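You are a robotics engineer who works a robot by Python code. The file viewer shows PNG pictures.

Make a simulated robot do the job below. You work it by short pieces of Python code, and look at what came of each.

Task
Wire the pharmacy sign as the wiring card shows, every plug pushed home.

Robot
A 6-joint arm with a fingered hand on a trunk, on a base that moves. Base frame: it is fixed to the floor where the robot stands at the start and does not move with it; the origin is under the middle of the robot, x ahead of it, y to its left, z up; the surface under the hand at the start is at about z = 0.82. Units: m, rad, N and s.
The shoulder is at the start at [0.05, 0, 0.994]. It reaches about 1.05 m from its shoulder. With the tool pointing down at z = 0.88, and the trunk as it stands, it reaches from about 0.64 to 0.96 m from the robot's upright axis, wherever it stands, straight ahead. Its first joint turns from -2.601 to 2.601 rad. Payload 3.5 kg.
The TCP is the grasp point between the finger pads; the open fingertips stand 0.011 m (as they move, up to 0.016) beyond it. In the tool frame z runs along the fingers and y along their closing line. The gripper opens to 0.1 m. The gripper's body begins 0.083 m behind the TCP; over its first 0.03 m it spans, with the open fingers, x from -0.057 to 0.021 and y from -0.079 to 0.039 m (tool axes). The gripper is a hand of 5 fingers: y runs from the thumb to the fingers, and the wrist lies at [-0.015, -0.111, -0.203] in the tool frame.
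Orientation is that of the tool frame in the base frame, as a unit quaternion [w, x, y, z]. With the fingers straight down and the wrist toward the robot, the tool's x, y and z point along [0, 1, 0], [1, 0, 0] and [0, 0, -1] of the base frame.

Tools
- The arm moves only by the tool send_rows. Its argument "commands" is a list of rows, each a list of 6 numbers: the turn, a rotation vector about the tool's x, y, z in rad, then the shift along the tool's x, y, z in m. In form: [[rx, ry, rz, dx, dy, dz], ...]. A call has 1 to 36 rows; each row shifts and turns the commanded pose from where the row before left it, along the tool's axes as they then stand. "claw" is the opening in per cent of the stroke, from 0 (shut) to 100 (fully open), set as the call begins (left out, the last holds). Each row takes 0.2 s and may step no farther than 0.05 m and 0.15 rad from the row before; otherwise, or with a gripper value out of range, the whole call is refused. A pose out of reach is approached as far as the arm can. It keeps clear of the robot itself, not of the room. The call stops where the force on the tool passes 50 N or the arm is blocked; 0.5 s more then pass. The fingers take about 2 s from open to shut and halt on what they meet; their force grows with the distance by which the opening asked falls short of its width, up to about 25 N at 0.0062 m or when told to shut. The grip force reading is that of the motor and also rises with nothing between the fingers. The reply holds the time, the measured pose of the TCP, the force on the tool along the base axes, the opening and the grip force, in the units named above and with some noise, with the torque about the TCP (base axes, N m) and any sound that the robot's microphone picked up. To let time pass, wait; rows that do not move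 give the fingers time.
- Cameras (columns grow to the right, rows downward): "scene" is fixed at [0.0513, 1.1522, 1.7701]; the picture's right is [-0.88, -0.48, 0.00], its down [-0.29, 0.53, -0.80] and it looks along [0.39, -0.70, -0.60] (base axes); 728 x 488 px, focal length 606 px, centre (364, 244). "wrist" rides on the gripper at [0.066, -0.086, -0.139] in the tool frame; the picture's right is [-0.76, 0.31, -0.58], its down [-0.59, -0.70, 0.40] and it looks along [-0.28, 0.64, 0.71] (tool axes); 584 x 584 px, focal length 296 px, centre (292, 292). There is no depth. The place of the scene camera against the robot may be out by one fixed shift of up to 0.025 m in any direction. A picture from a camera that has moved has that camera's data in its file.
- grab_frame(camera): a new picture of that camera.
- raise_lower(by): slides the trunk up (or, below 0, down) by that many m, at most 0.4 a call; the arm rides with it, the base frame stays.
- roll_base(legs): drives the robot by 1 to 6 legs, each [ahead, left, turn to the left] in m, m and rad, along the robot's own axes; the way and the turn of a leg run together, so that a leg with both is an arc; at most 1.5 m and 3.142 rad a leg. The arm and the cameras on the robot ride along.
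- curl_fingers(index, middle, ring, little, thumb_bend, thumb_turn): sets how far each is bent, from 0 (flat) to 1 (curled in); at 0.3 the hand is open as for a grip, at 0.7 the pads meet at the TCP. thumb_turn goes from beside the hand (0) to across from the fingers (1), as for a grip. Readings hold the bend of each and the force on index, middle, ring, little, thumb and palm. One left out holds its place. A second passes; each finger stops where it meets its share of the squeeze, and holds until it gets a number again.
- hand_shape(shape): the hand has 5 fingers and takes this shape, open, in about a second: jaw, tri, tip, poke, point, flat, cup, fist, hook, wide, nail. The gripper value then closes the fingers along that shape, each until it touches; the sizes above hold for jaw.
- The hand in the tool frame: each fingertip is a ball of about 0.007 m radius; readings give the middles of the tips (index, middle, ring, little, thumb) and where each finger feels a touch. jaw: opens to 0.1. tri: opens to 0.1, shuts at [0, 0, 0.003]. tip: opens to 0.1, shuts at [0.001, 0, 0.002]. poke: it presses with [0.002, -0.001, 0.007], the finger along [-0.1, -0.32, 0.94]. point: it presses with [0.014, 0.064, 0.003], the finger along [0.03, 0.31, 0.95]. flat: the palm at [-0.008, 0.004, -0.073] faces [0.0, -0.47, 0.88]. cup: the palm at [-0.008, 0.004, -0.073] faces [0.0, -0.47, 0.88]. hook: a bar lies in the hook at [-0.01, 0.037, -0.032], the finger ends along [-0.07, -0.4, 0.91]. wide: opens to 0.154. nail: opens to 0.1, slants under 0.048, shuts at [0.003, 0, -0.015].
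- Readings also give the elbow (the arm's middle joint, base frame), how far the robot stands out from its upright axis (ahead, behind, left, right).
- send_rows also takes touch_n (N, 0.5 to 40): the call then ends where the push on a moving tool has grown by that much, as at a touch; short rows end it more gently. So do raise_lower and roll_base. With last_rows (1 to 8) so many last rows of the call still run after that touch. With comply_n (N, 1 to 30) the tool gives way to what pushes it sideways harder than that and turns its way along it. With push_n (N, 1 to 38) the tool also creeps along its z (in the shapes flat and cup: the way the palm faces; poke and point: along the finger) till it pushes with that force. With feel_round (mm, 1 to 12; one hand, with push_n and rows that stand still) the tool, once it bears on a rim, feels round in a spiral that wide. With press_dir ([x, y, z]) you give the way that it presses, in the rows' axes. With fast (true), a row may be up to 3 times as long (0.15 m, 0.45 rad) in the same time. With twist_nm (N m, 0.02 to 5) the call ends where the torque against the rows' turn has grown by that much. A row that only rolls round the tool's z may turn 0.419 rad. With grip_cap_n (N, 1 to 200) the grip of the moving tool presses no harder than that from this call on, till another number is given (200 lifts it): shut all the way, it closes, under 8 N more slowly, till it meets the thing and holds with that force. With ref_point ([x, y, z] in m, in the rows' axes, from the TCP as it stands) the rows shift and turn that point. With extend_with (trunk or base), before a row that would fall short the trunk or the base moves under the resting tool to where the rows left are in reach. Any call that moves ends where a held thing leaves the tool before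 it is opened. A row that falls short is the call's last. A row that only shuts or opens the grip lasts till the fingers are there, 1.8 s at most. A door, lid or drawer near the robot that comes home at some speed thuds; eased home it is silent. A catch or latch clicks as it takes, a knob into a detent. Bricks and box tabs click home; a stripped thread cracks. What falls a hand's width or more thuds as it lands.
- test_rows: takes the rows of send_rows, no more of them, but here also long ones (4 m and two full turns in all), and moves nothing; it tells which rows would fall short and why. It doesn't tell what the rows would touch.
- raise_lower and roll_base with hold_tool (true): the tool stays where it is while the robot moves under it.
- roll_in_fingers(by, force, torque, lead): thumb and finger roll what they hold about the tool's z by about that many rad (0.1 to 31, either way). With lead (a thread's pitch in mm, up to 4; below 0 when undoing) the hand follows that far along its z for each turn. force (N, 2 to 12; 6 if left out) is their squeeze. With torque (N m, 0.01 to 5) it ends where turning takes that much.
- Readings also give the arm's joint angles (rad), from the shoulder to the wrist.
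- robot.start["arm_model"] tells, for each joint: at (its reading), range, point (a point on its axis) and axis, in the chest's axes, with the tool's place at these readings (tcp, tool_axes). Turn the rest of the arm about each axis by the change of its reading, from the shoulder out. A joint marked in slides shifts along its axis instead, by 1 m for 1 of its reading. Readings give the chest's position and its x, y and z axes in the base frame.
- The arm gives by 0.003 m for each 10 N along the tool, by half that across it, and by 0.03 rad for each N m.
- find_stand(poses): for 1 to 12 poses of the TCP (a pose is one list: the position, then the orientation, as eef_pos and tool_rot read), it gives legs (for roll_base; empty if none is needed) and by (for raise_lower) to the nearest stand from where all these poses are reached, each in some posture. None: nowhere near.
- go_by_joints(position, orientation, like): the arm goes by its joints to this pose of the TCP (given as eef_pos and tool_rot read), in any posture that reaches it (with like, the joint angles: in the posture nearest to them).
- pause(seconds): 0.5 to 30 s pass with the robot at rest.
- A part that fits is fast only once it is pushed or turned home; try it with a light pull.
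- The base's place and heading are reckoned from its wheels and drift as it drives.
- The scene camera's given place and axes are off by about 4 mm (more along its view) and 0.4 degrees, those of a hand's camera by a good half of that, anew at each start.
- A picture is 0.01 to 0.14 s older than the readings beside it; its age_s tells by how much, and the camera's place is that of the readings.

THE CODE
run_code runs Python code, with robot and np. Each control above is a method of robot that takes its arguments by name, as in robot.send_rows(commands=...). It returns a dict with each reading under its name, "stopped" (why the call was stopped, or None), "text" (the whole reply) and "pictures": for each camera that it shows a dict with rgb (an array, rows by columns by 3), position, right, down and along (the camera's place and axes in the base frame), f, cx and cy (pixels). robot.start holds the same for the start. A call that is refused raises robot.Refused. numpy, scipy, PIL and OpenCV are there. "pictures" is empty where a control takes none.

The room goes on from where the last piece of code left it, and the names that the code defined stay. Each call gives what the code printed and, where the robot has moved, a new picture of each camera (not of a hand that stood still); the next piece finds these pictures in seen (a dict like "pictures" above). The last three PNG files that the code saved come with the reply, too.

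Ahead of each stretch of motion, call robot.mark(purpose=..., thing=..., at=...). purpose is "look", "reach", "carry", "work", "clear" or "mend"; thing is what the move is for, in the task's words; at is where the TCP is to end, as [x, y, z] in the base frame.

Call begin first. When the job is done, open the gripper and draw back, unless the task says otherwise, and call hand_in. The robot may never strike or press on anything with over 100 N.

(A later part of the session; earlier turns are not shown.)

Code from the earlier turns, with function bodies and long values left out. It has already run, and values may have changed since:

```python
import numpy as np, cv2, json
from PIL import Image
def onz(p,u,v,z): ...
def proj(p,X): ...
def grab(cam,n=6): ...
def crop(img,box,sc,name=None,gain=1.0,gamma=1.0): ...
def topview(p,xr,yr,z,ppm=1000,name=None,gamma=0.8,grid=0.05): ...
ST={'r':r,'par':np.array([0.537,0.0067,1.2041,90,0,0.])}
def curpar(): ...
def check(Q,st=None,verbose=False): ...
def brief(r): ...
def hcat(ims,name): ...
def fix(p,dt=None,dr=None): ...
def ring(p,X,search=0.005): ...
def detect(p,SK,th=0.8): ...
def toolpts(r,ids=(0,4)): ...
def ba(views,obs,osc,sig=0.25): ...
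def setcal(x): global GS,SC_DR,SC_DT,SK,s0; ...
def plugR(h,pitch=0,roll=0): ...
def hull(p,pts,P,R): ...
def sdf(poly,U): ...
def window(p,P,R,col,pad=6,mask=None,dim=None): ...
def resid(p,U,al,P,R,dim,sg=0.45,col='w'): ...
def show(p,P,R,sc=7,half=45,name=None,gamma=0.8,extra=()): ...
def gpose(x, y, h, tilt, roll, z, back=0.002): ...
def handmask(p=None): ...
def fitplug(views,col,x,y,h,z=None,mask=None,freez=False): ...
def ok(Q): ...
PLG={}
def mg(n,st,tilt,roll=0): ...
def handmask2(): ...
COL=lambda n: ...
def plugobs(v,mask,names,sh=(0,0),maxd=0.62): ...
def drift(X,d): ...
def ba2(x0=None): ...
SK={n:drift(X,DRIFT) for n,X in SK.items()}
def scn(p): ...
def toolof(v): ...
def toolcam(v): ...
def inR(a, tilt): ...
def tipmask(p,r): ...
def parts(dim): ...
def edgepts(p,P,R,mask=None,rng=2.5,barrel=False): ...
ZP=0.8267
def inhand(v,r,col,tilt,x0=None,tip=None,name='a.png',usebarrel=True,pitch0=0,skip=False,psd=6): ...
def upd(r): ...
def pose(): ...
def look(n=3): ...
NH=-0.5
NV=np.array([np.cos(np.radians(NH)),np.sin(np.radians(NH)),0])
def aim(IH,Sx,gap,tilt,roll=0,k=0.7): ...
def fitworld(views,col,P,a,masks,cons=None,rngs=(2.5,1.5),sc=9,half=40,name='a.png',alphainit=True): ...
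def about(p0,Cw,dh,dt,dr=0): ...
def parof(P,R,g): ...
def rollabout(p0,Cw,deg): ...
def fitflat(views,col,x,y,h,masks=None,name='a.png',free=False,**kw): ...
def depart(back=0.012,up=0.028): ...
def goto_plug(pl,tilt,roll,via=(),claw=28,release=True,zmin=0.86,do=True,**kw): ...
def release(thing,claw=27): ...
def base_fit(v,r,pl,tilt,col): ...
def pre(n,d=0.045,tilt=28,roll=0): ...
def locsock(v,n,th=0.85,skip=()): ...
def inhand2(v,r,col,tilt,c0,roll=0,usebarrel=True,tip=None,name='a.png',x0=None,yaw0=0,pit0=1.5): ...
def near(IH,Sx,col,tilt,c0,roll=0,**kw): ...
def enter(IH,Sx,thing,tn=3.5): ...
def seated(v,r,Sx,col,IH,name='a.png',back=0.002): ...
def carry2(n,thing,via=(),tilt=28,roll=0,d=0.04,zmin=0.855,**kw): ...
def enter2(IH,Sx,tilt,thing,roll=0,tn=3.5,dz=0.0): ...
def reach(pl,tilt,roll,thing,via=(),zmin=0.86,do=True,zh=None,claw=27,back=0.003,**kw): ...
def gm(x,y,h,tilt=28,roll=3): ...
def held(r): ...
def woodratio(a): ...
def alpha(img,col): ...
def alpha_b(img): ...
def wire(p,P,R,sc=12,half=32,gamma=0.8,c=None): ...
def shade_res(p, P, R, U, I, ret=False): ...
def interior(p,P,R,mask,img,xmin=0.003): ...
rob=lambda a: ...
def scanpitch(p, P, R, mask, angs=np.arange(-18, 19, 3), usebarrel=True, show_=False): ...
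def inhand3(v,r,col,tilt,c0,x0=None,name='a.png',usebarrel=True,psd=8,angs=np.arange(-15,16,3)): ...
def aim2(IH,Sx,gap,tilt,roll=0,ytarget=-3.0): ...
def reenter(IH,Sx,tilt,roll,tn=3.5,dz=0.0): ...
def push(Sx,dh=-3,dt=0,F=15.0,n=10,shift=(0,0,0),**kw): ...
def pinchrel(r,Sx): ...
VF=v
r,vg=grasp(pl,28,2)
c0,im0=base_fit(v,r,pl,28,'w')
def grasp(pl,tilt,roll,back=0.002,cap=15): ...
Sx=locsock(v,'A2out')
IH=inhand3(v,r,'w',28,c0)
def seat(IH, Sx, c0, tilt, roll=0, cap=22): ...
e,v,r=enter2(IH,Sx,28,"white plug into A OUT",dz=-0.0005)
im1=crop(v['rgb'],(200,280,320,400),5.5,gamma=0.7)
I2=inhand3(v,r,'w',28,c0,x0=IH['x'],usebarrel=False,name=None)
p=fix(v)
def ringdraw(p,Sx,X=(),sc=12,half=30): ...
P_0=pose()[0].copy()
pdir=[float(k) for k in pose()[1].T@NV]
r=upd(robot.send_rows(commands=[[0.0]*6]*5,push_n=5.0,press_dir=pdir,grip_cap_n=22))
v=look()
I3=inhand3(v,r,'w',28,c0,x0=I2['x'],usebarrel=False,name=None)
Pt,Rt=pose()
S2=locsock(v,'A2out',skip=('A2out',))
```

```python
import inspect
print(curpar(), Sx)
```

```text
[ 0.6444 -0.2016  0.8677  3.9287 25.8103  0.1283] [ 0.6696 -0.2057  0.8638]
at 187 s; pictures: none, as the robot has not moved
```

```python
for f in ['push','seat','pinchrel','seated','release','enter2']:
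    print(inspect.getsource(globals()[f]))
v=look(); Image.fromarray(v['rgb']).resize((876,876)).save('a.png')
print(IH['x'],IH['tip'],c0)
```

```text
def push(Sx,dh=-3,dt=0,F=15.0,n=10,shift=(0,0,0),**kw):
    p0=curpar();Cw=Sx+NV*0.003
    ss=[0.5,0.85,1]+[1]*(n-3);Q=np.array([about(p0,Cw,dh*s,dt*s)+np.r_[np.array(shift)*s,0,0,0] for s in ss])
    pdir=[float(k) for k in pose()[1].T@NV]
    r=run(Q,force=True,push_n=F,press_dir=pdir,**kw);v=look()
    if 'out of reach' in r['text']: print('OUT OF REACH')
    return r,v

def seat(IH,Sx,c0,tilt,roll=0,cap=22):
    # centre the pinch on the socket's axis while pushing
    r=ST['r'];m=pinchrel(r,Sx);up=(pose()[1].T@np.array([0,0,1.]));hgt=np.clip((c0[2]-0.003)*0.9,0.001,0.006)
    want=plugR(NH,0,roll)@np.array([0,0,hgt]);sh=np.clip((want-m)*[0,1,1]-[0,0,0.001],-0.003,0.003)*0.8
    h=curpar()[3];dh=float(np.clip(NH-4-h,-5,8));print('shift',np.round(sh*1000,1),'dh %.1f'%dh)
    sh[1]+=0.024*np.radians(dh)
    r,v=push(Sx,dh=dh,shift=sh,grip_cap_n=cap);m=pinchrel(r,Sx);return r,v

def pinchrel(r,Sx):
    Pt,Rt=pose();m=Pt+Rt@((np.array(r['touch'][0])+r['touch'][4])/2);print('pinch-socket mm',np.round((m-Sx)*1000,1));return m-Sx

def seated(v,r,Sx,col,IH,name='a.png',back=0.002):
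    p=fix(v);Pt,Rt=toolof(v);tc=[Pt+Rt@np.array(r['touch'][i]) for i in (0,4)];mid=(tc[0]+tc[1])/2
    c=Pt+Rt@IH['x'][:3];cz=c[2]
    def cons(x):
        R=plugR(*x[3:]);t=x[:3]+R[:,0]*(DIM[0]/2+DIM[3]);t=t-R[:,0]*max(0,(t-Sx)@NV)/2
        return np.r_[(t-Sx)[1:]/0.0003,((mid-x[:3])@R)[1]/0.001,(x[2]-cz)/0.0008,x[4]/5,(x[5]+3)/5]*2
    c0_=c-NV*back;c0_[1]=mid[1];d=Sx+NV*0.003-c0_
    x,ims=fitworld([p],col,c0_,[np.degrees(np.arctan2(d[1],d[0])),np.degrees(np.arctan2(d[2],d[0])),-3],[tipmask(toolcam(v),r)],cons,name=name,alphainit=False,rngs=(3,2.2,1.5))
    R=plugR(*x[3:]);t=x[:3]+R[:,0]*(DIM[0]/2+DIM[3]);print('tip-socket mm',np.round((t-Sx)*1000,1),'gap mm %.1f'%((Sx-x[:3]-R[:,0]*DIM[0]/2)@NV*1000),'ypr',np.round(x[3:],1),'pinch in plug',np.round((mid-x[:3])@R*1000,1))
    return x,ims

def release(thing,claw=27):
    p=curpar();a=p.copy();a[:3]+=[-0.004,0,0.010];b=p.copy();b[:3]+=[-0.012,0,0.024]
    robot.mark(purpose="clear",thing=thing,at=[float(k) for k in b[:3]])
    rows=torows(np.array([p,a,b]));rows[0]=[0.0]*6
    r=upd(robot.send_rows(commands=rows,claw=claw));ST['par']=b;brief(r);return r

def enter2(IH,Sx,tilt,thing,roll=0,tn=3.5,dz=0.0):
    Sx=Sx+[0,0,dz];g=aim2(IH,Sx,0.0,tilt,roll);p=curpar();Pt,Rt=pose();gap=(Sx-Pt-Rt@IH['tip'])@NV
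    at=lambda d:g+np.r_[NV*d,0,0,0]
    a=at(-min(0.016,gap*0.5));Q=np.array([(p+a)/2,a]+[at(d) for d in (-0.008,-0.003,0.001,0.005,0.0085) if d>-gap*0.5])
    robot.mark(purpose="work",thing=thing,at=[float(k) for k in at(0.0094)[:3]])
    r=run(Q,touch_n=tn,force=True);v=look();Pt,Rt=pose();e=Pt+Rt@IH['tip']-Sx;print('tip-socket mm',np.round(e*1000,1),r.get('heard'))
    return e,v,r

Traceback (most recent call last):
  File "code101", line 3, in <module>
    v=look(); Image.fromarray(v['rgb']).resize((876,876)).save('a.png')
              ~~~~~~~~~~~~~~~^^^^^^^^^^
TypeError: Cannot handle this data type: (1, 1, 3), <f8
at 187 s; pictures: none, as the robot has not moved
```

```python
def sv(v,name='a.png',s=1.5):
    a=np.clip(v['rgb'],0,255).astype(np.uint8);Image.fromarray(a).resize((int(a.shape[1]*s),int(a.shape[0]*s)),Image.LANCZOS).save(name)
sv(v);print(IH['x'],IH['tip'],c0,NH,NV); pinchrel(ST['r'],Sx)
```

```text
[ 0.0018  0.0042  0.0048 -7.5028  2.7146 -3.6362] [0.0227 0.0072 0.0147] [0.0021 0.0049 0.0046] -0.5 [ 1.     -0.0087  0.    ]
pinch-socket mm [-22.5  -0.5   2.4]
at 187 s; pictures: a.png
```

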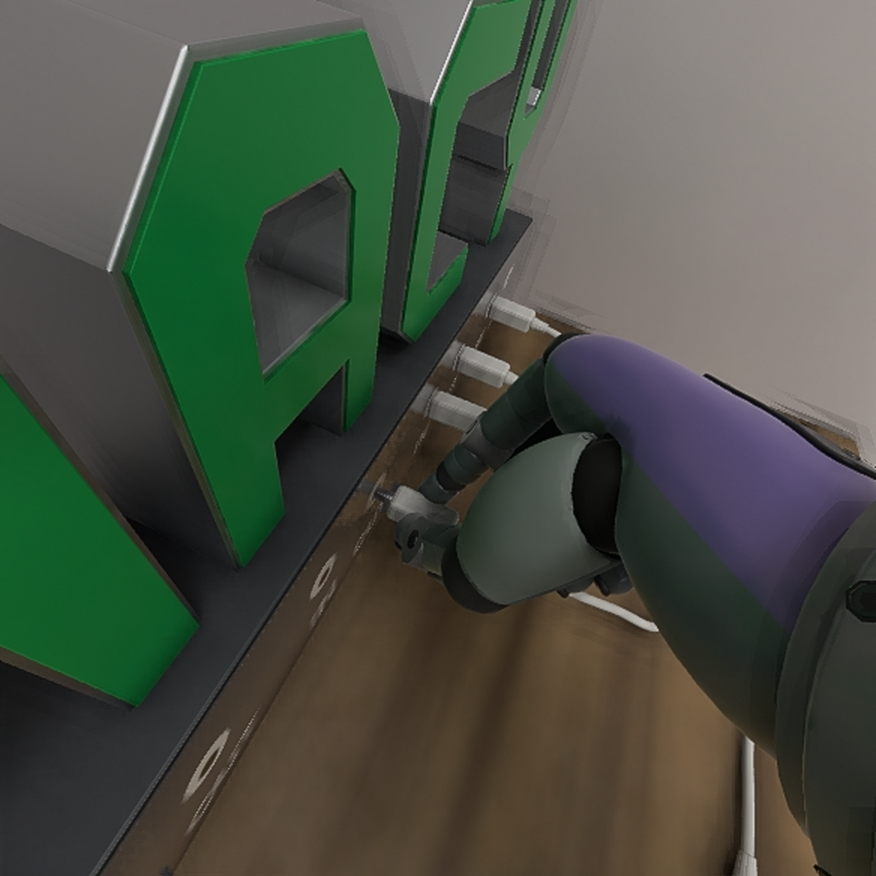

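```python
robot.mark(purpose="work",thing="white lead's plug into A OUT",at=[0.652,-0.2016,0.8677])
r,v=push(Sx,dh=-6,shift=(0,-0.0012,0),grip_cap_n=22);print(r.get('heard'));pinchrel(r,Sx);print(curpar())
a=np.clip(v['rgb'],0,255).astype(np.uint8)[270:400,210:340];Image.fromarray(a).resize((910,910),Image.LANCZOS).save('a.png')
```

```text
rows 10 margin 0.651 joint 1 row 0 clear (0.0205, 'letters', 12) row 2 max joint step 0.06
t 188.7 stop: None | pose [ 0.6543 -0.2001  0.8699] [-1.8 25.5  0.2] F [-10.1, 2.9, 0.8] gap 0.0065 grip 22.3 ff 20.0 22.0 {'mean force': [-8.58, 1.0, 1.19], 'heard': 'snap'}
snap
pinch-socket mm [-16.    0.1   4. ]
[ 0.6517 -0.2002  0.8702 -1.802  25.5393  0.2177]
at 189 s; pictures: scene, wrist, a.png
```

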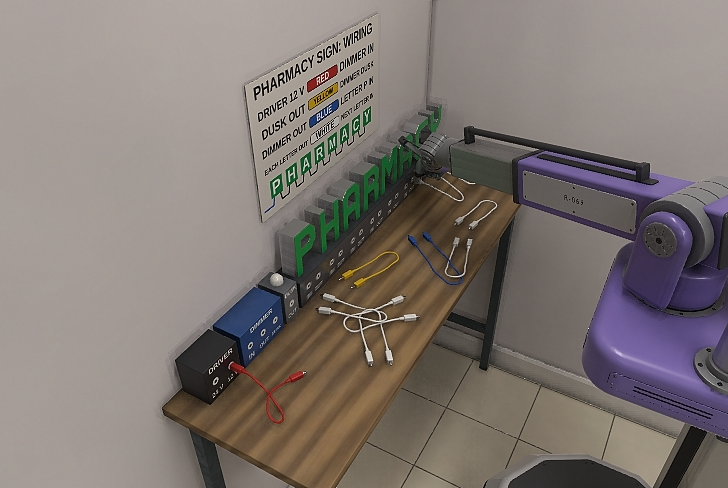

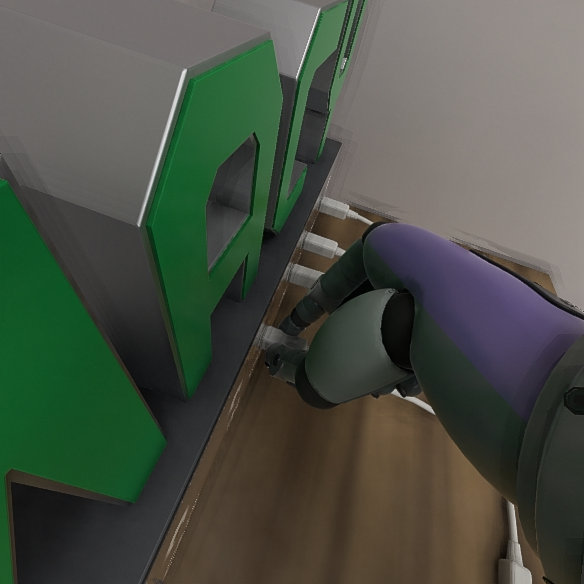

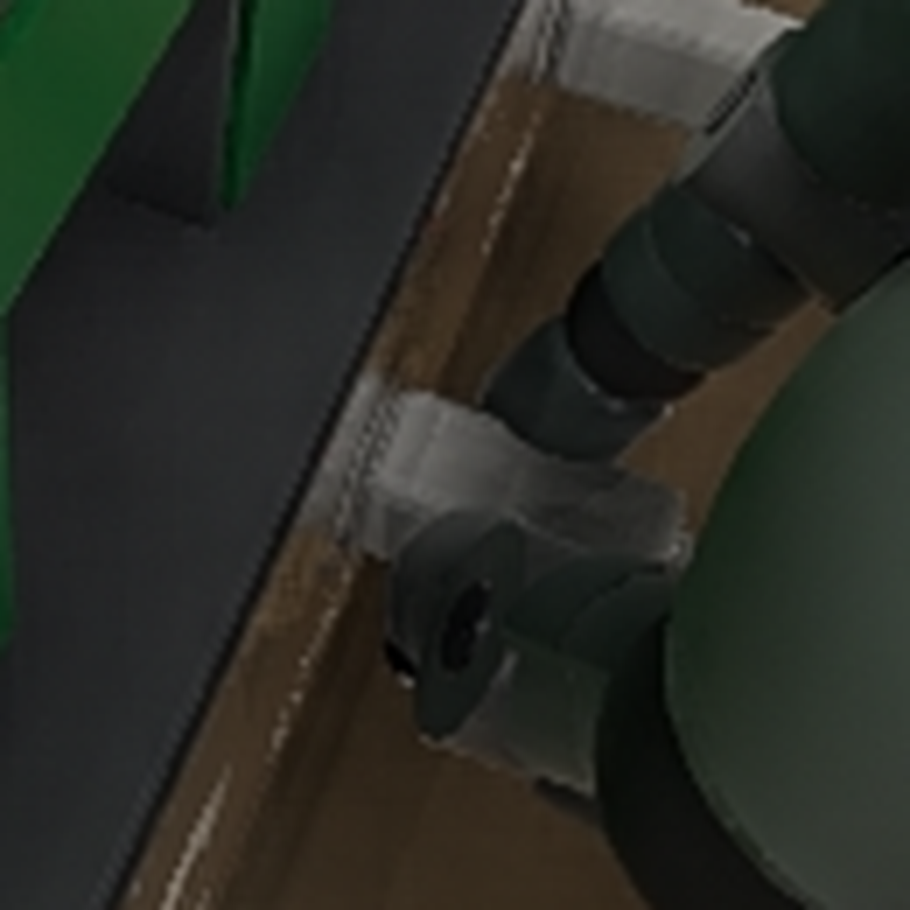

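```python
r=release("white lead A OUT - C IN")
v=look();S=scn(grab('scene',6))
topview(S,(0.38,0.72),(-0.45,0.15),ZP,1600,'b.png');sv(v)
print(PLG)
for pl in [(0.495,-0.133,84),(0.453,-0.133,84)]: print(gm(*pl,28,2))
```

```text
t 192.1 stop: None | pose [ 0.6457 -0.2019  0.8915] [-1.7 25.7  0.3] F [-0.7, 0.1, -0.2] gap 0.0246 grip 0.1 ff 0.0 0.1 {}
{'WA1': array([  0.4691,   0.6103, 151.2042]), 'WA2': array([  0.4922,   0.6476, 150.4386]), 'WB1': array([  0.5428,   0.4338, 244.6421]), 'WB2': array([  0.5801,   0.415 , 244.9839]), 'WC1': array([ 0.6224,  0.3399, 12.    ]), 'WC2': array([0.6373, 0.2986, 2.    ]), 'WD1': array([  0.4723,   0.4095, 131.2599]), 'WD2': array([  0.4357,   0.3893, 128.0138]), 'WE1': array([  0.446 ,   0.2676, 219.0391]), 'WE2': array([  0.4968,   0.2311, 239.6858]), 'WG1': array([ 0.4959, -0.1314, 96.5581]), 'WG2': array([ 0.4541, -0.1365, 96.8811]), 'WF1': array([  0.4639,  -0.0401, -80.0614]), 'WF2': array([  0.4319,  -0.0508, -76.1763]), 'Y1': array([ 0.6017,  0.2198, 72.3459]), 'Y2': array([ 0.6416,  0.2069, 72.3481]), 'B1': array([  0.5659,   0.0075, -37.5824]), 'B2': array([  0.539 ,  -0.025 , -35.0465]), 'R1': array([  0.4883,  -0.3025, 193.    ]), 'R2': array([  0.498 ,  -0.3432, 193.    ])}
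 0.58  0.59/2 c0.017
 0.52  0.52/2 c0.017
at 192 s; pictures: scene, wrist, b.png, a.png
```

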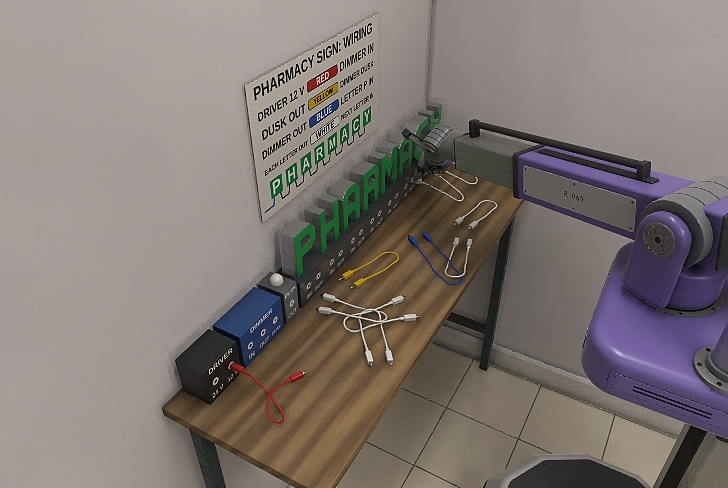

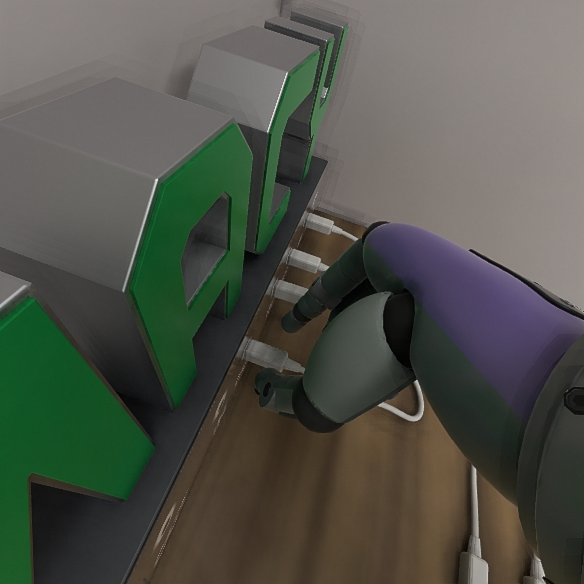

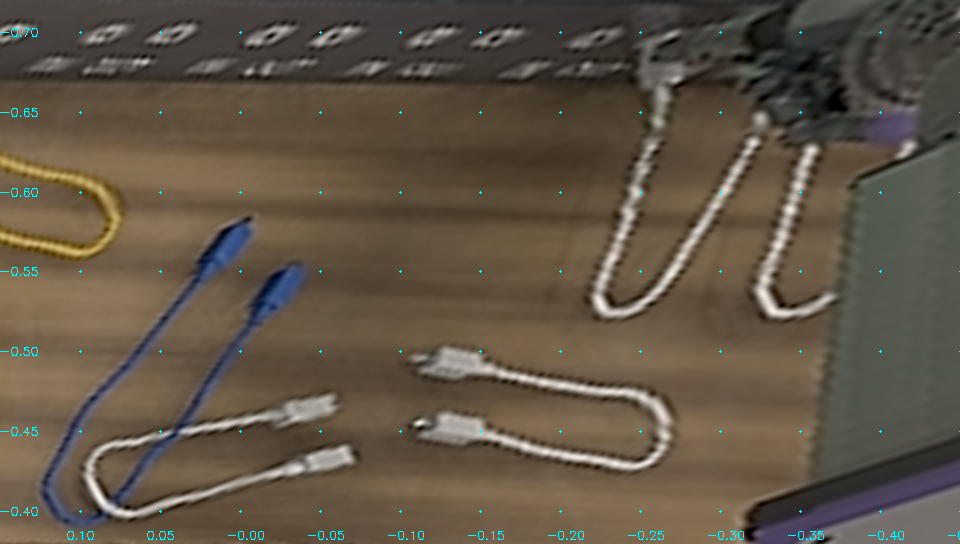

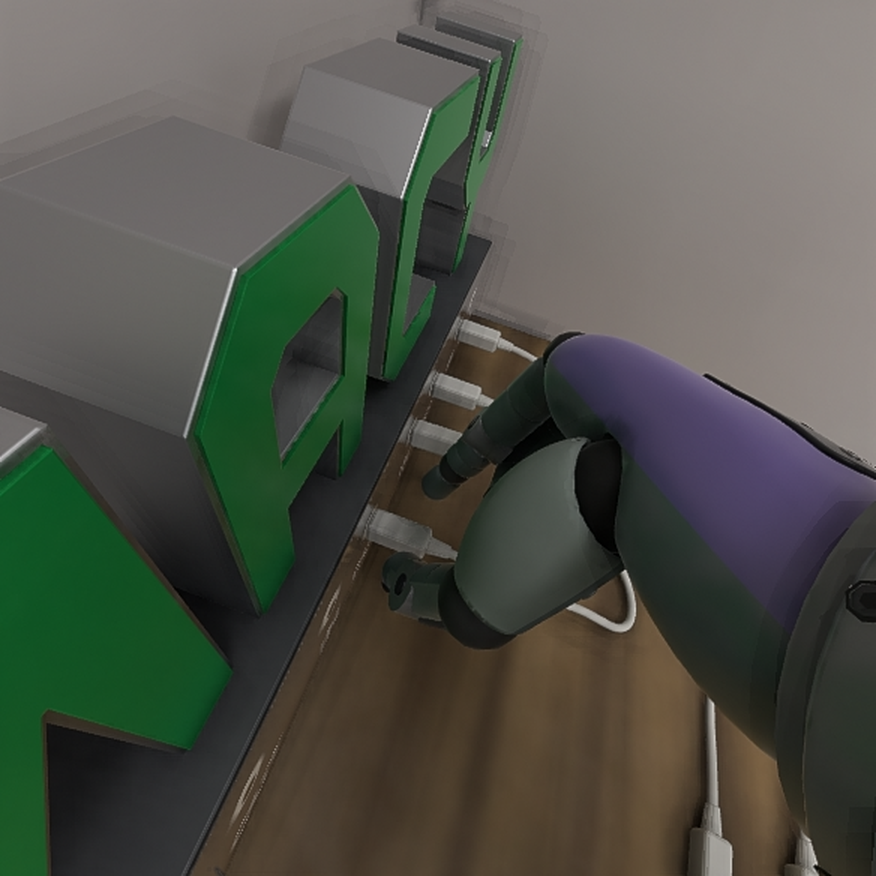

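```python
pl=fitflat([S],'w',0.4945,-0.133,84,name='b.png')
print(gm(*pl,28,2))
Q=reach(pl,28,2,"white lead M OUT - A IN, first plug",via=[[0.60,-0.19,0.90,15,27,1]],do=False,claw=28,back=0.002);check(Q);print(np.round(Q,3))
```

```text
flat [ 0.4918 -0.1411  0.8267] [86.6 -0.  -0. ]
 0.52  0.51/2 c0.017
rows 14 margin 0.510 joint 3 row 5 clear (0.0367, 'table', 5) row 13 max joint step 0.31
[[ 0.633 -0.199  0.895  2.715 26.015  0.441]
 [ 0.611 -0.193  0.899 10.169 26.737  0.831]
 [ 0.594 -0.188  0.9   17.654 27.074  1.064]
 [ 0.579 -0.183  0.9   25.145 27.267  1.238]
 [ 0.564 -0.178  0.899 32.637 27.436  1.398]
 [ 0.55  -0.173  0.898 40.129 27.583  1.543]
 [ 0.537 -0.169  0.895 47.622 27.708  1.671]
 [ 0.525 -0.164  0.892 55.115 27.81   1.781]
 [ 0.514 -0.159  0.888 62.608 27.89   1.87 ]
 [ 0.505 -0.155  0.883 70.101 27.948  1.937]
 [ 0.497 -0.15   0.876 77.594 27.985  1.981]
 [ 0.492 -0.147  0.87  83.588 27.998  1.998]
 [ 0.491 -0.145  0.866 86.584 28.     2.   ]
 [ 0.491 -0.145  0.852 86.584 28.     2.   ]]
at 192 s; pictures: b.png
```

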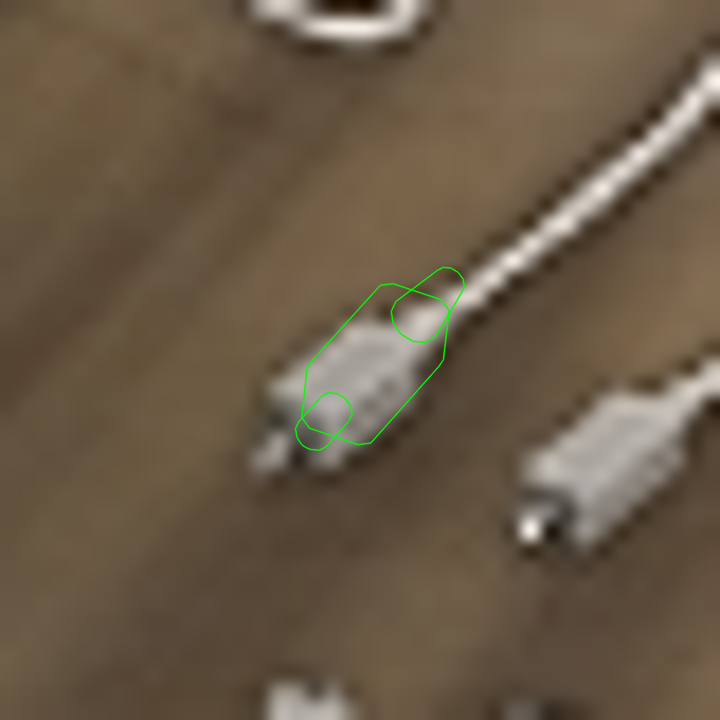

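```python
pl=np.array([0.4935,-0.133,84.])
r=reach(pl,28,2,"white lead M OUT - A IN, first plug",via=[[0.60,-0.19,0.90,15,27,1]],claw=28,back=0.002)
v=look();pl=fitflat([fix(v)],'w',*pl,name='b.png');sv(v)
```

```text
rows 13 margin 0.502 joint 3 row 5 clear (0.0367, 'table', 5) row 12 max joint step 0.33
rows 13 margin 0.502 joint 3 row 5 clear (0.0367, 'table', 5) row 12 max joint step 0.33
t 195.2 stop: None | pose [ 0.4915 -0.1356  0.8518] [83.7 27.8  1.9] F [0.1, -0.3, -1.0] gap 0.0246 grip 0.1 ff 0.1 0.0 {}
flat [ 0.4911 -0.1318  0.8267] [78.  -0.  -0.1]
at 195 s; pictures: scene, wrist, b.png, a.png
```

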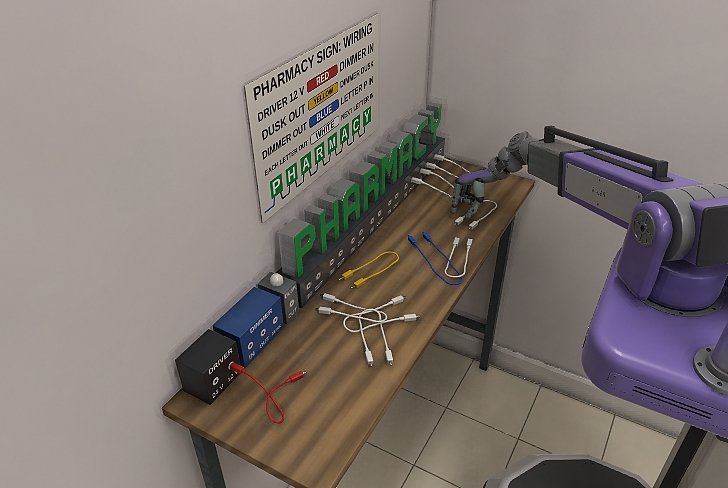

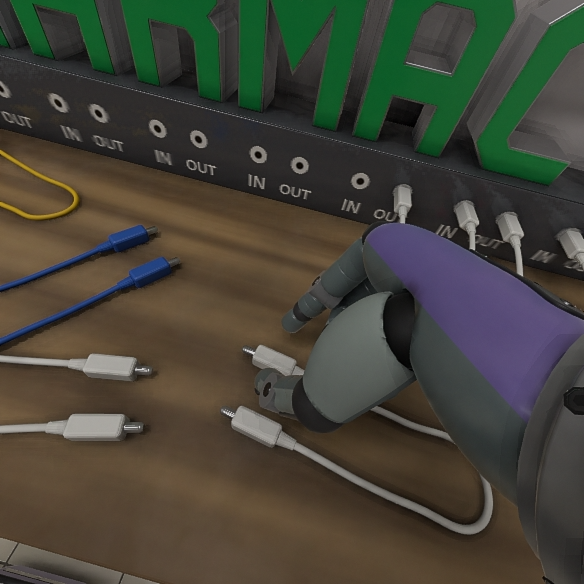

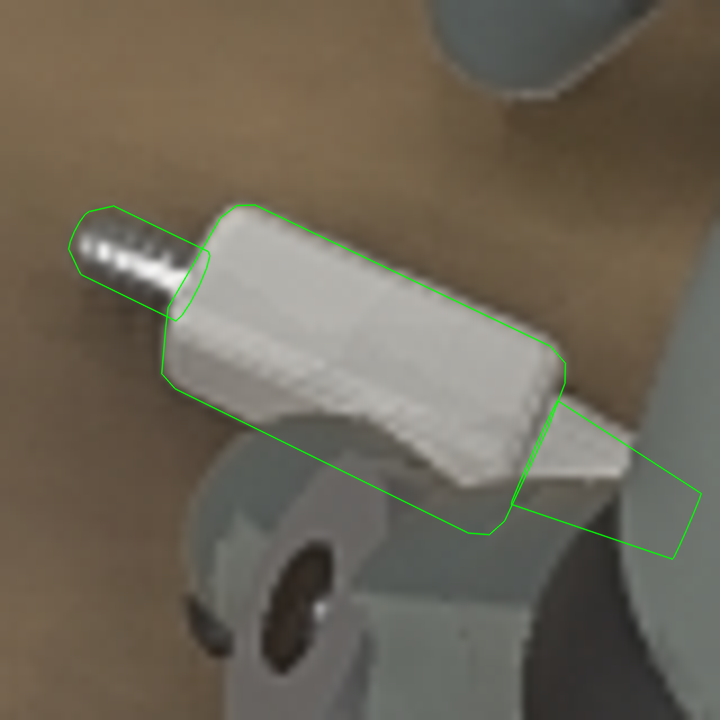

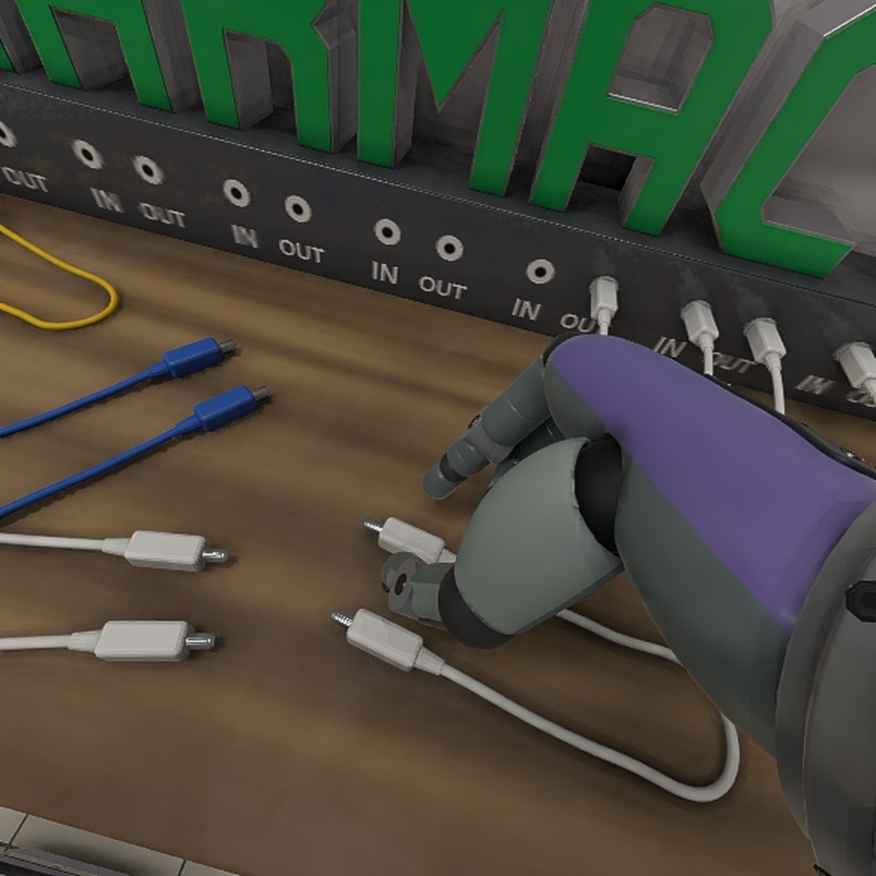

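```python
VG=v
PLG['WF1']=fitflat([fix(v)],'w',0.464,-0.04,-80,name=None);PLG['WF2']=fitflat([fix(v)],'w',0.432,-0.05,-76,name=None)
PLG['B1']=fitflat([fix(v)],'b',0.566,0.007,-37,name=None);PLG['B2']=fitflat([fix(v)],'b',0.539,-0.025,-35,name=None)
PLG['WG2']=fitflat([fix(v)],'w',0.452,-0.133,80,name=None)
r,vg=grasp(pl,28,2);v=look();c0,im=base_fit(v,r,pl,28,'w');Image.fromarray(im).save('a.png')
```

```text
flat [ 0.4623 -0.0389  0.8266] [-80.8   0.2   0.5]
flat [ 0.4306 -0.05    0.8266] [-76.6   0.1   2.5]
flat [0.5636 0.0078 0.8267] [-37.8  -0.   -0. ]
flat [ 0.5368 -0.0242  0.8266] [-35.   -0.1   0.1]
flat [ 0.4509 -0.1314  0.8266] [79.3  0.  -1.6]
rows 5 margin 0.566 joint 1 row 4 clear (0.0137, 'table', 5) row 4 max joint step 0.01
t 197.0 stop: stopped in row 5: the force on the tool changed by as much as was asked; the commanded pose now lies on the row's line, as far along as the tool got | pose [ 0.4905 -0.1348  0.8321] [78.2 27.8  2. ] F [-0.4, -0.4, -0.6] gap 0.0246 grip 0.0 ff 0.1 0.0 {}
tips [0.8275 0.8296]
t 198.8 stop: None | pose [ 0.4905 -0.1348  0.8321] [78.2 27.8  2. ] F [1.2, 0.5, 0.6] gap 0.0066 grip 7.1 ff 6.8 6.8 {'mean force': [0.09, -0.04, 0.26]}
[[-0.0001, 0.006, 0.0023], None, None, None, [0.0001, -0.0058, 0.0026]] [0.0009, 0.0107, 0.0021] [0.0002, -0.0118, 0.0034]
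on table: c(tool) [ 1.1 -0.9  5.7] dyaw 3.6 roll -8.3 pinch in plug [-2.6 -1.2  2.1]
at 199 s; pictures: scene, wrist, a.png
```

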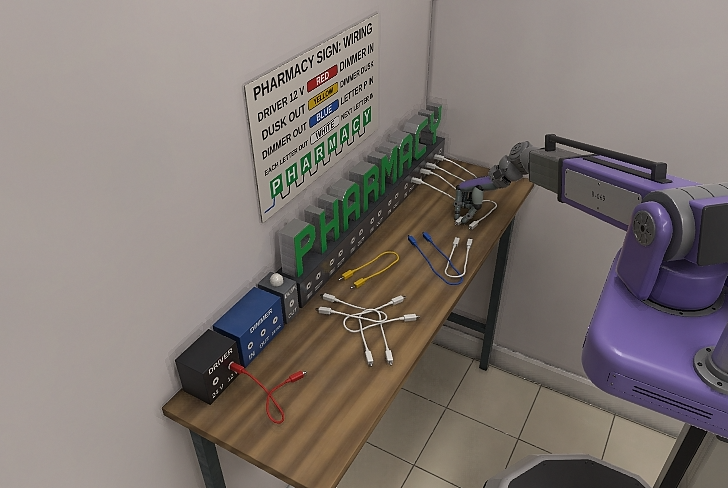

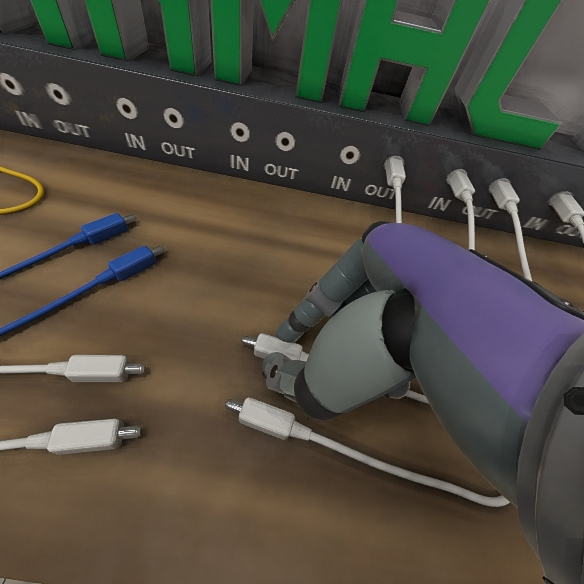

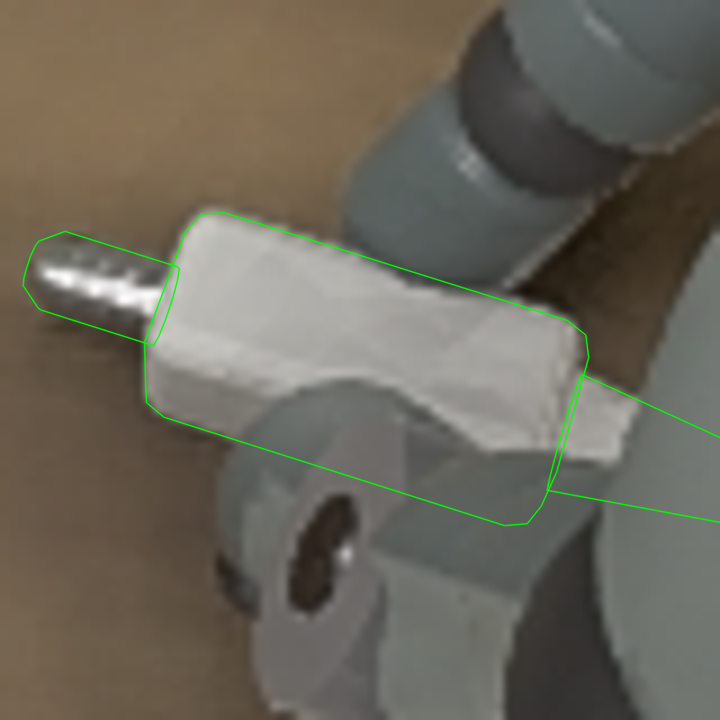

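```python
TH="white lead M OUT - A IN, first plug"
r=carry2('A2in',TH,via=[[0.535,-0.15,0.866,40,28,1]])
v=look();Sx=locsock(v,'A2in');print(Sx, SK['A2in']);print(r['touch'])
IH=inhand3(v,r,'w',28,c0)
```

```text
rows 12 margin 0.410 joint 3 row 6 clear (0.0379, 'table', 5) row 0 max joint step 0.35
rows 13 margin 0.410 joint 3 row 7 clear (0.0339, 'table', 5) row 0 max joint step 0.35
t 201.9 stop: None | pose [ 0.6028 -0.1633  0.8693] [-0.4 27.8  0.4] F [-0.6, -0.6, 0.2] gap 0.0001 grip 7.6 ff 10.9 10.7 {}
socket A2in offset mm [-1.  -0.4 -0.2] {'Mout': 0.94, 'A2in': 0.95} rms 0.41
[ 0.6696 -0.1676  0.8639] [ 0.6706 -0.1673  0.8641]
[[-0.0001, 0.0029, 0.0025], None, None, None, [-0.0078, -0.0072, 0.0054]]
in hand c [-4.2 -2.2  5.8] ypr [ 19.   -4.6 -12.6] contacts [[-0.1, -6.5, 3.6], [-1.4, 6.0, -0.1]] tip [14.3 -9.8 17.8]
scan {-15: np.float64(9.4), -12: np.float64(4.2), -9: np.float64(1.8), -6: np.float64(0.0), -3: np.float64(0.2), 0: np.float64(1.7), 3: np.float64(4.0), 6: np.float64(3.3), 9: np.float64(2.3), 12: np.float64(2.6), 15: np.float64(4.2)}
  final c [-4.2 -2.2  5.8] ypr [ 19.   -5.5 -12.7] pitch sd 5.6 tip [14.1 -9.8 18.1]
at 202 s; pictures: scene, wrist, a.png
```

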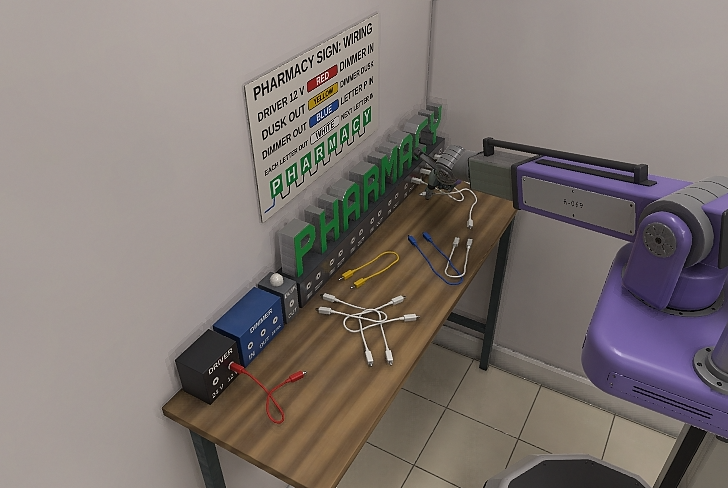

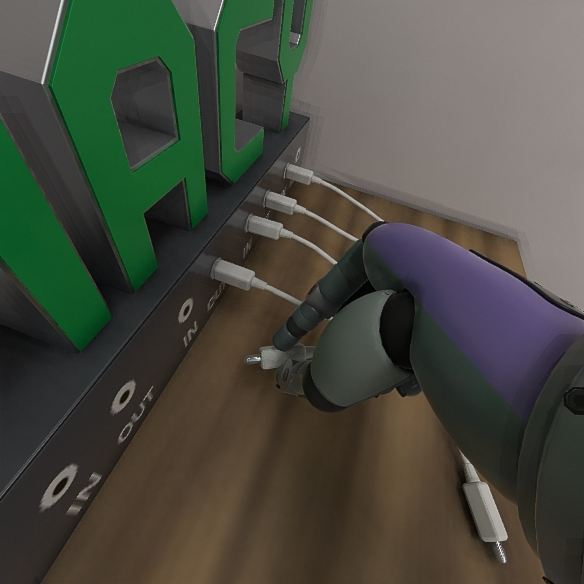

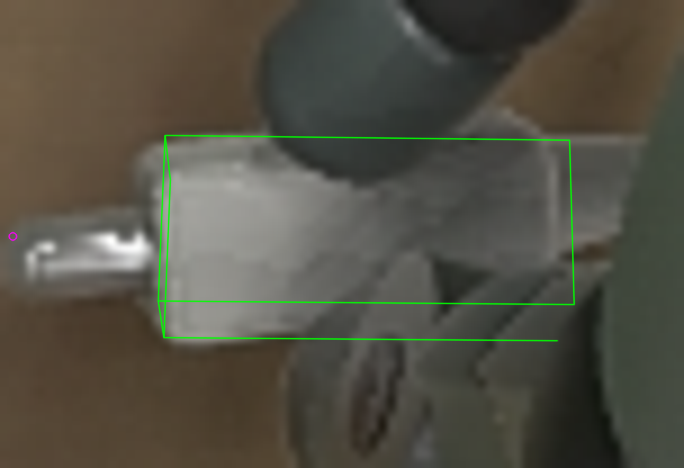

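```python
print(r['text'][:1500]);print(r['fingertips'])
v=look(6);crop(v['rgb'],(230,310,350,420),8,name='a.png',gamma=0.8)
```

```text
clock: 201.9
eef_pos: [0.6028, -0.1633, 0.8693]
tool_rot: [-0.003, 0.971, -0.004, 0.24]
ft_force: [-0.6, -0.6, 0.2]
torque: [0.0, -0.01, -0.01]
finger_gap: 0.0001
grasp_force: 7.6
shape: tip
bend: [0.71, 1.0, 1.0, 1.0, 0.7, 1.0]
finger forces: [10.9, 0.0, 0.0, 0.0, 10.7, 0.1]
fingertips: [[0.002, 0.0052, 0.0013], [-0.008, -0.0153, -0.0483], [-0.0235, -0.0192, -0.0553], [-0.0316, -0.0165, -0.064], [-0.011, -0.0109, 0.004]]
touch: [[-0.0001, 0.0029, 0.0025], -, -, -, [-0.0078, -0.0072, 0.0054]]
joint angles: [0.496, 1.288, 0.0, 0.124, -0.6, -0.67, 1.606]
elbow: [0.4089, -0.0092, 1.0701]
joints allow a turn about the tool's z of: [2.094, -0.524]
trunk travel left (down, up): [-0.707, 0.003]
robot x, y, heading: [-0.0706, 0.2259, 0.001]
stands out: [0.68, 0.337, 0.316, 0.429]
chest position: [-0.0654, 0.2235, 1.212]
chest axes: [[1.0, 0.0005, -0.0007], [-0.0005, 1.0, 0.0001], [0.0007, -0.0001, 1.0]]
[[0.002, 0.0052, 0.0013], [-0.008, -0.0153, -0.0483], [-0.0235, -0.0192, -0.0553], [-0.0316, -0.0165, -0.064], [-0.011, -0.0109, 0.004]]
at 202 s; pictures: a.png
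```

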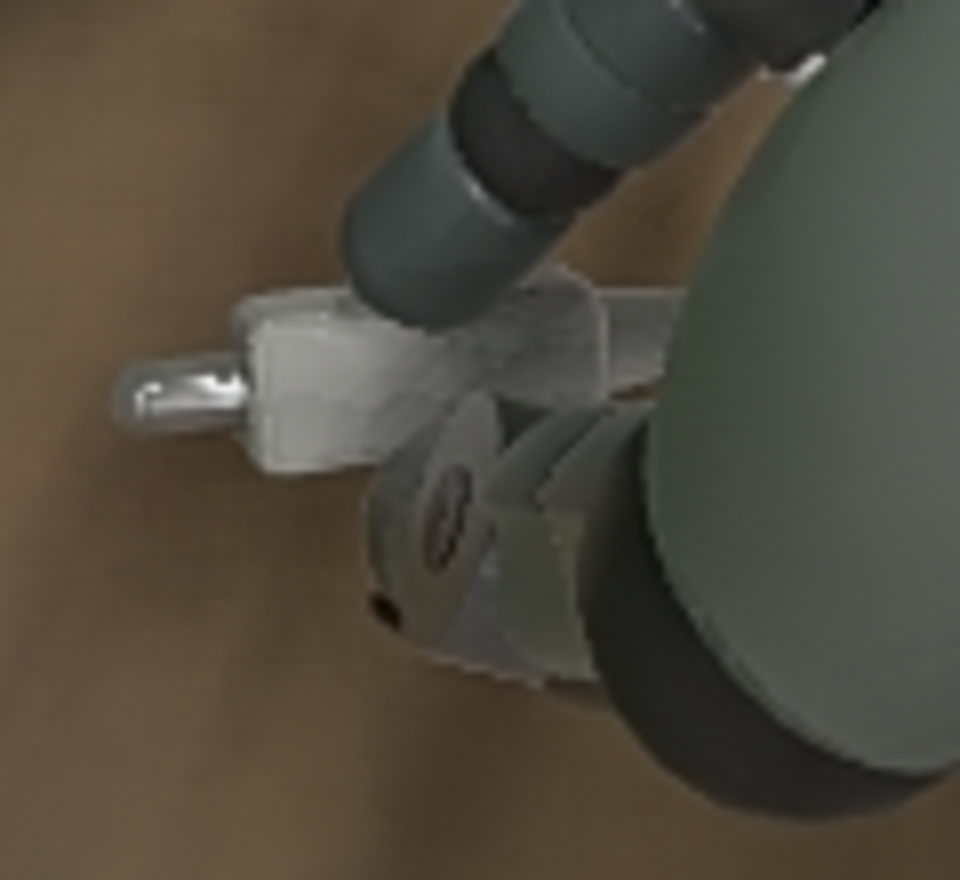

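```python
robot.mark(purpose="mend",thing=TH,at=[float(k) for k in curpar()[:3]])
r=upd(robot.send_rows(commands=[[0.0]*6]*3,grip_cap_n=6));brief(r);print(r['touch'],r['fingertips'][0],r['fingertips'][4])
v=look(4);crop(v['rgb'],(230,310,350,420),8,name='a.png',gamma=0.8)
```

```text
t 203.0 stop: None | pose [ 0.6026 -0.1634  0.8692] [-0.3 27.8  0.4] F [0.1, -0.6, -0.2] gap 0.0001 grip 4.6 ff 8.4 7.7 {'mean force': [0.04, -0.02, 0.0]}
[[-0.0005, 0.0017, 0.0032], None, None, None, [-0.008, -0.0065, 0.006]] [0.002, 0.0052, 0.0013] [-0.011, -0.0121, 0.0039]
at 203 s; pictures: scene, wrist, a.png
```

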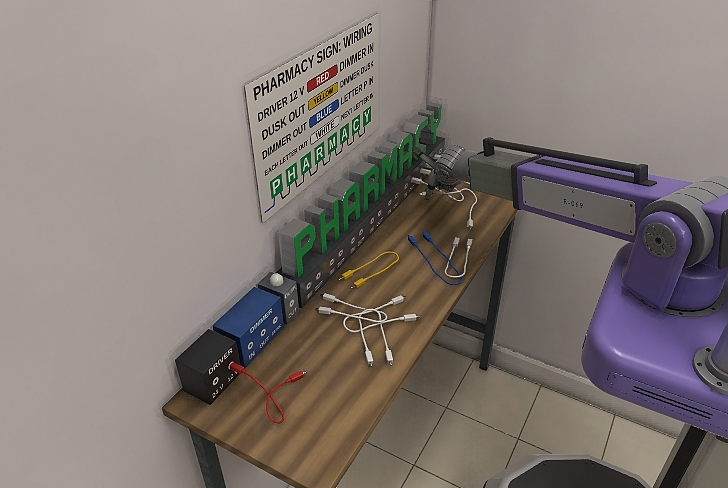

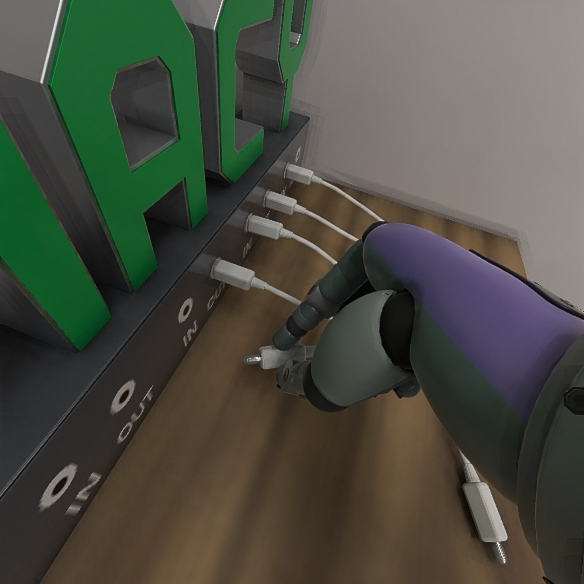

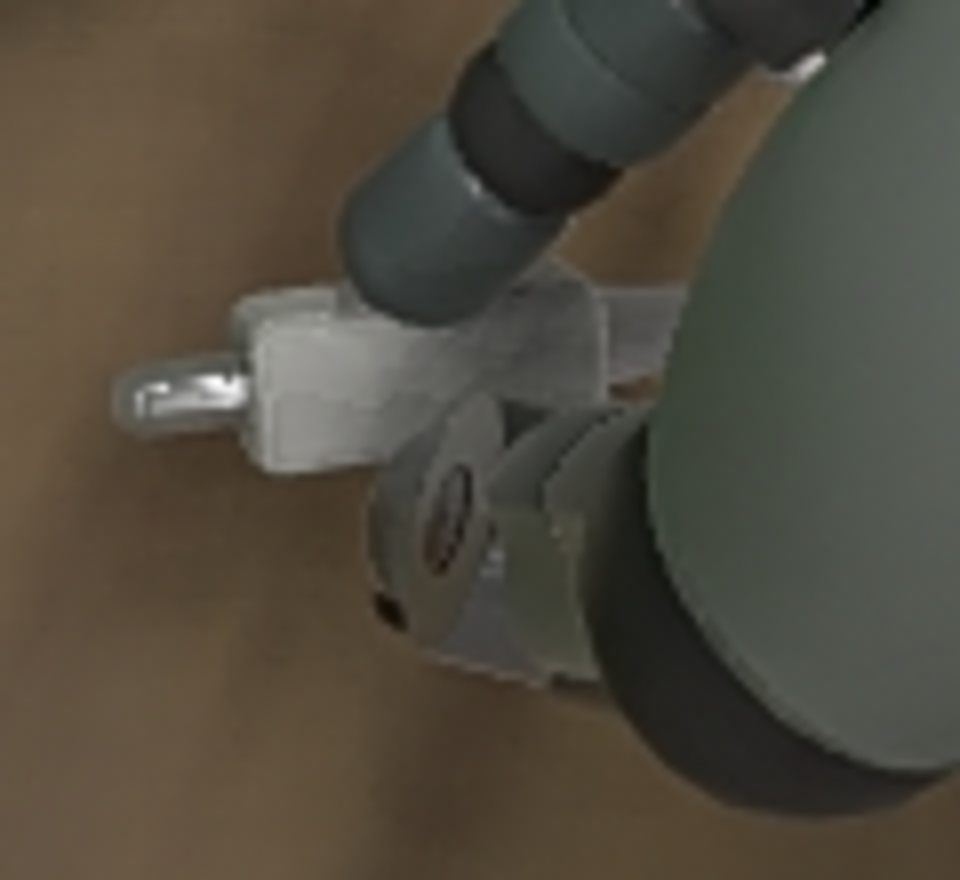

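```python
r=upd(robot.send_rows(commands=[[0.0]*6]*3,grip_cap_n=2));brief(r);print(r['touch'],r['fingertips'][0],r['fingertips'][4],r['bend'])
v=look(4);crop(v['rgb'],(230,310,350,420),8,name='a.png',gamma=0.8)
```

```text
t 204.2 stop: stopped in row 3: the held thing left the tool; the commanded pose is now the measured one | pose [ 0.6026 -0.1634  0.8692] [-0.3 27.8  0.4] F [-0.2, 0.0, -0.2] gap 0.0003 grip 2.3 ff 0.0 0.1 {'mean force': [0.14, 0.06, -0.16]}
Traceback (most recent call last):
  File "code111", line 1, in <module>
    r=upd(robot.send_rows(commands=[[0.0]*6]*3,grip_cap_n=2));brief(r);print(r['touch'],r['fingertips'][0],r['fingertips'][4],r['bend'])
                                                                             ~^^^^^^^^^
KeyError: 'touch'
at 204 s; pictures: scene, wrist
```

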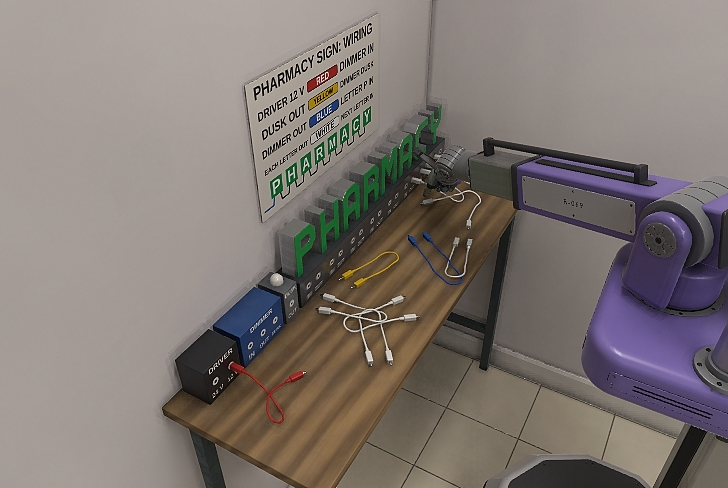

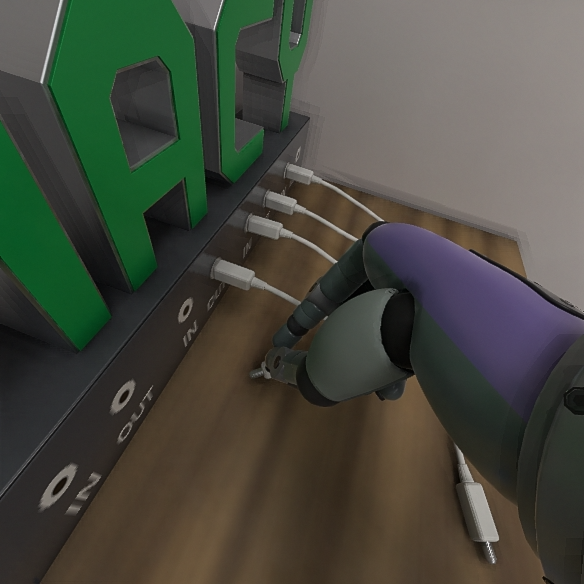

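```python
v=look(4);S=scn(grab('scene',8))
im1=crop(v['rgb'],(220,320,340,440),6,gamma=0.8);im2=crop(S['rgb'],(405,165,495,240),10,gamma=0.8)
Image.fromarray(np.array(im1)).save('a.png');Image.fromarray(np.array(im2)).save('b.png')
topview(S,(0.42,0.70),(-0.33,-0.05),ZP,2500,'c.png')
print(onz(fix(v),(251,376),ZP),onz(fix(v),(262,373),ZP))
w2=fitflat([fix(v)],'w',0.46,-0.135,85,name=None)
```

```text
Traceback (most recent call last):
  File "code112", line 5, in <module>
    print(onz(fix(v),(251,376),ZP),onz(fix(v),(262,373),ZP))
          ~~~^^^^^^^^^^^^^^^^^^^^^
TypeError: onz() missing 1 required positional argument: 'z'
at 204 s; pictures: a.png, b.png, c.png
```

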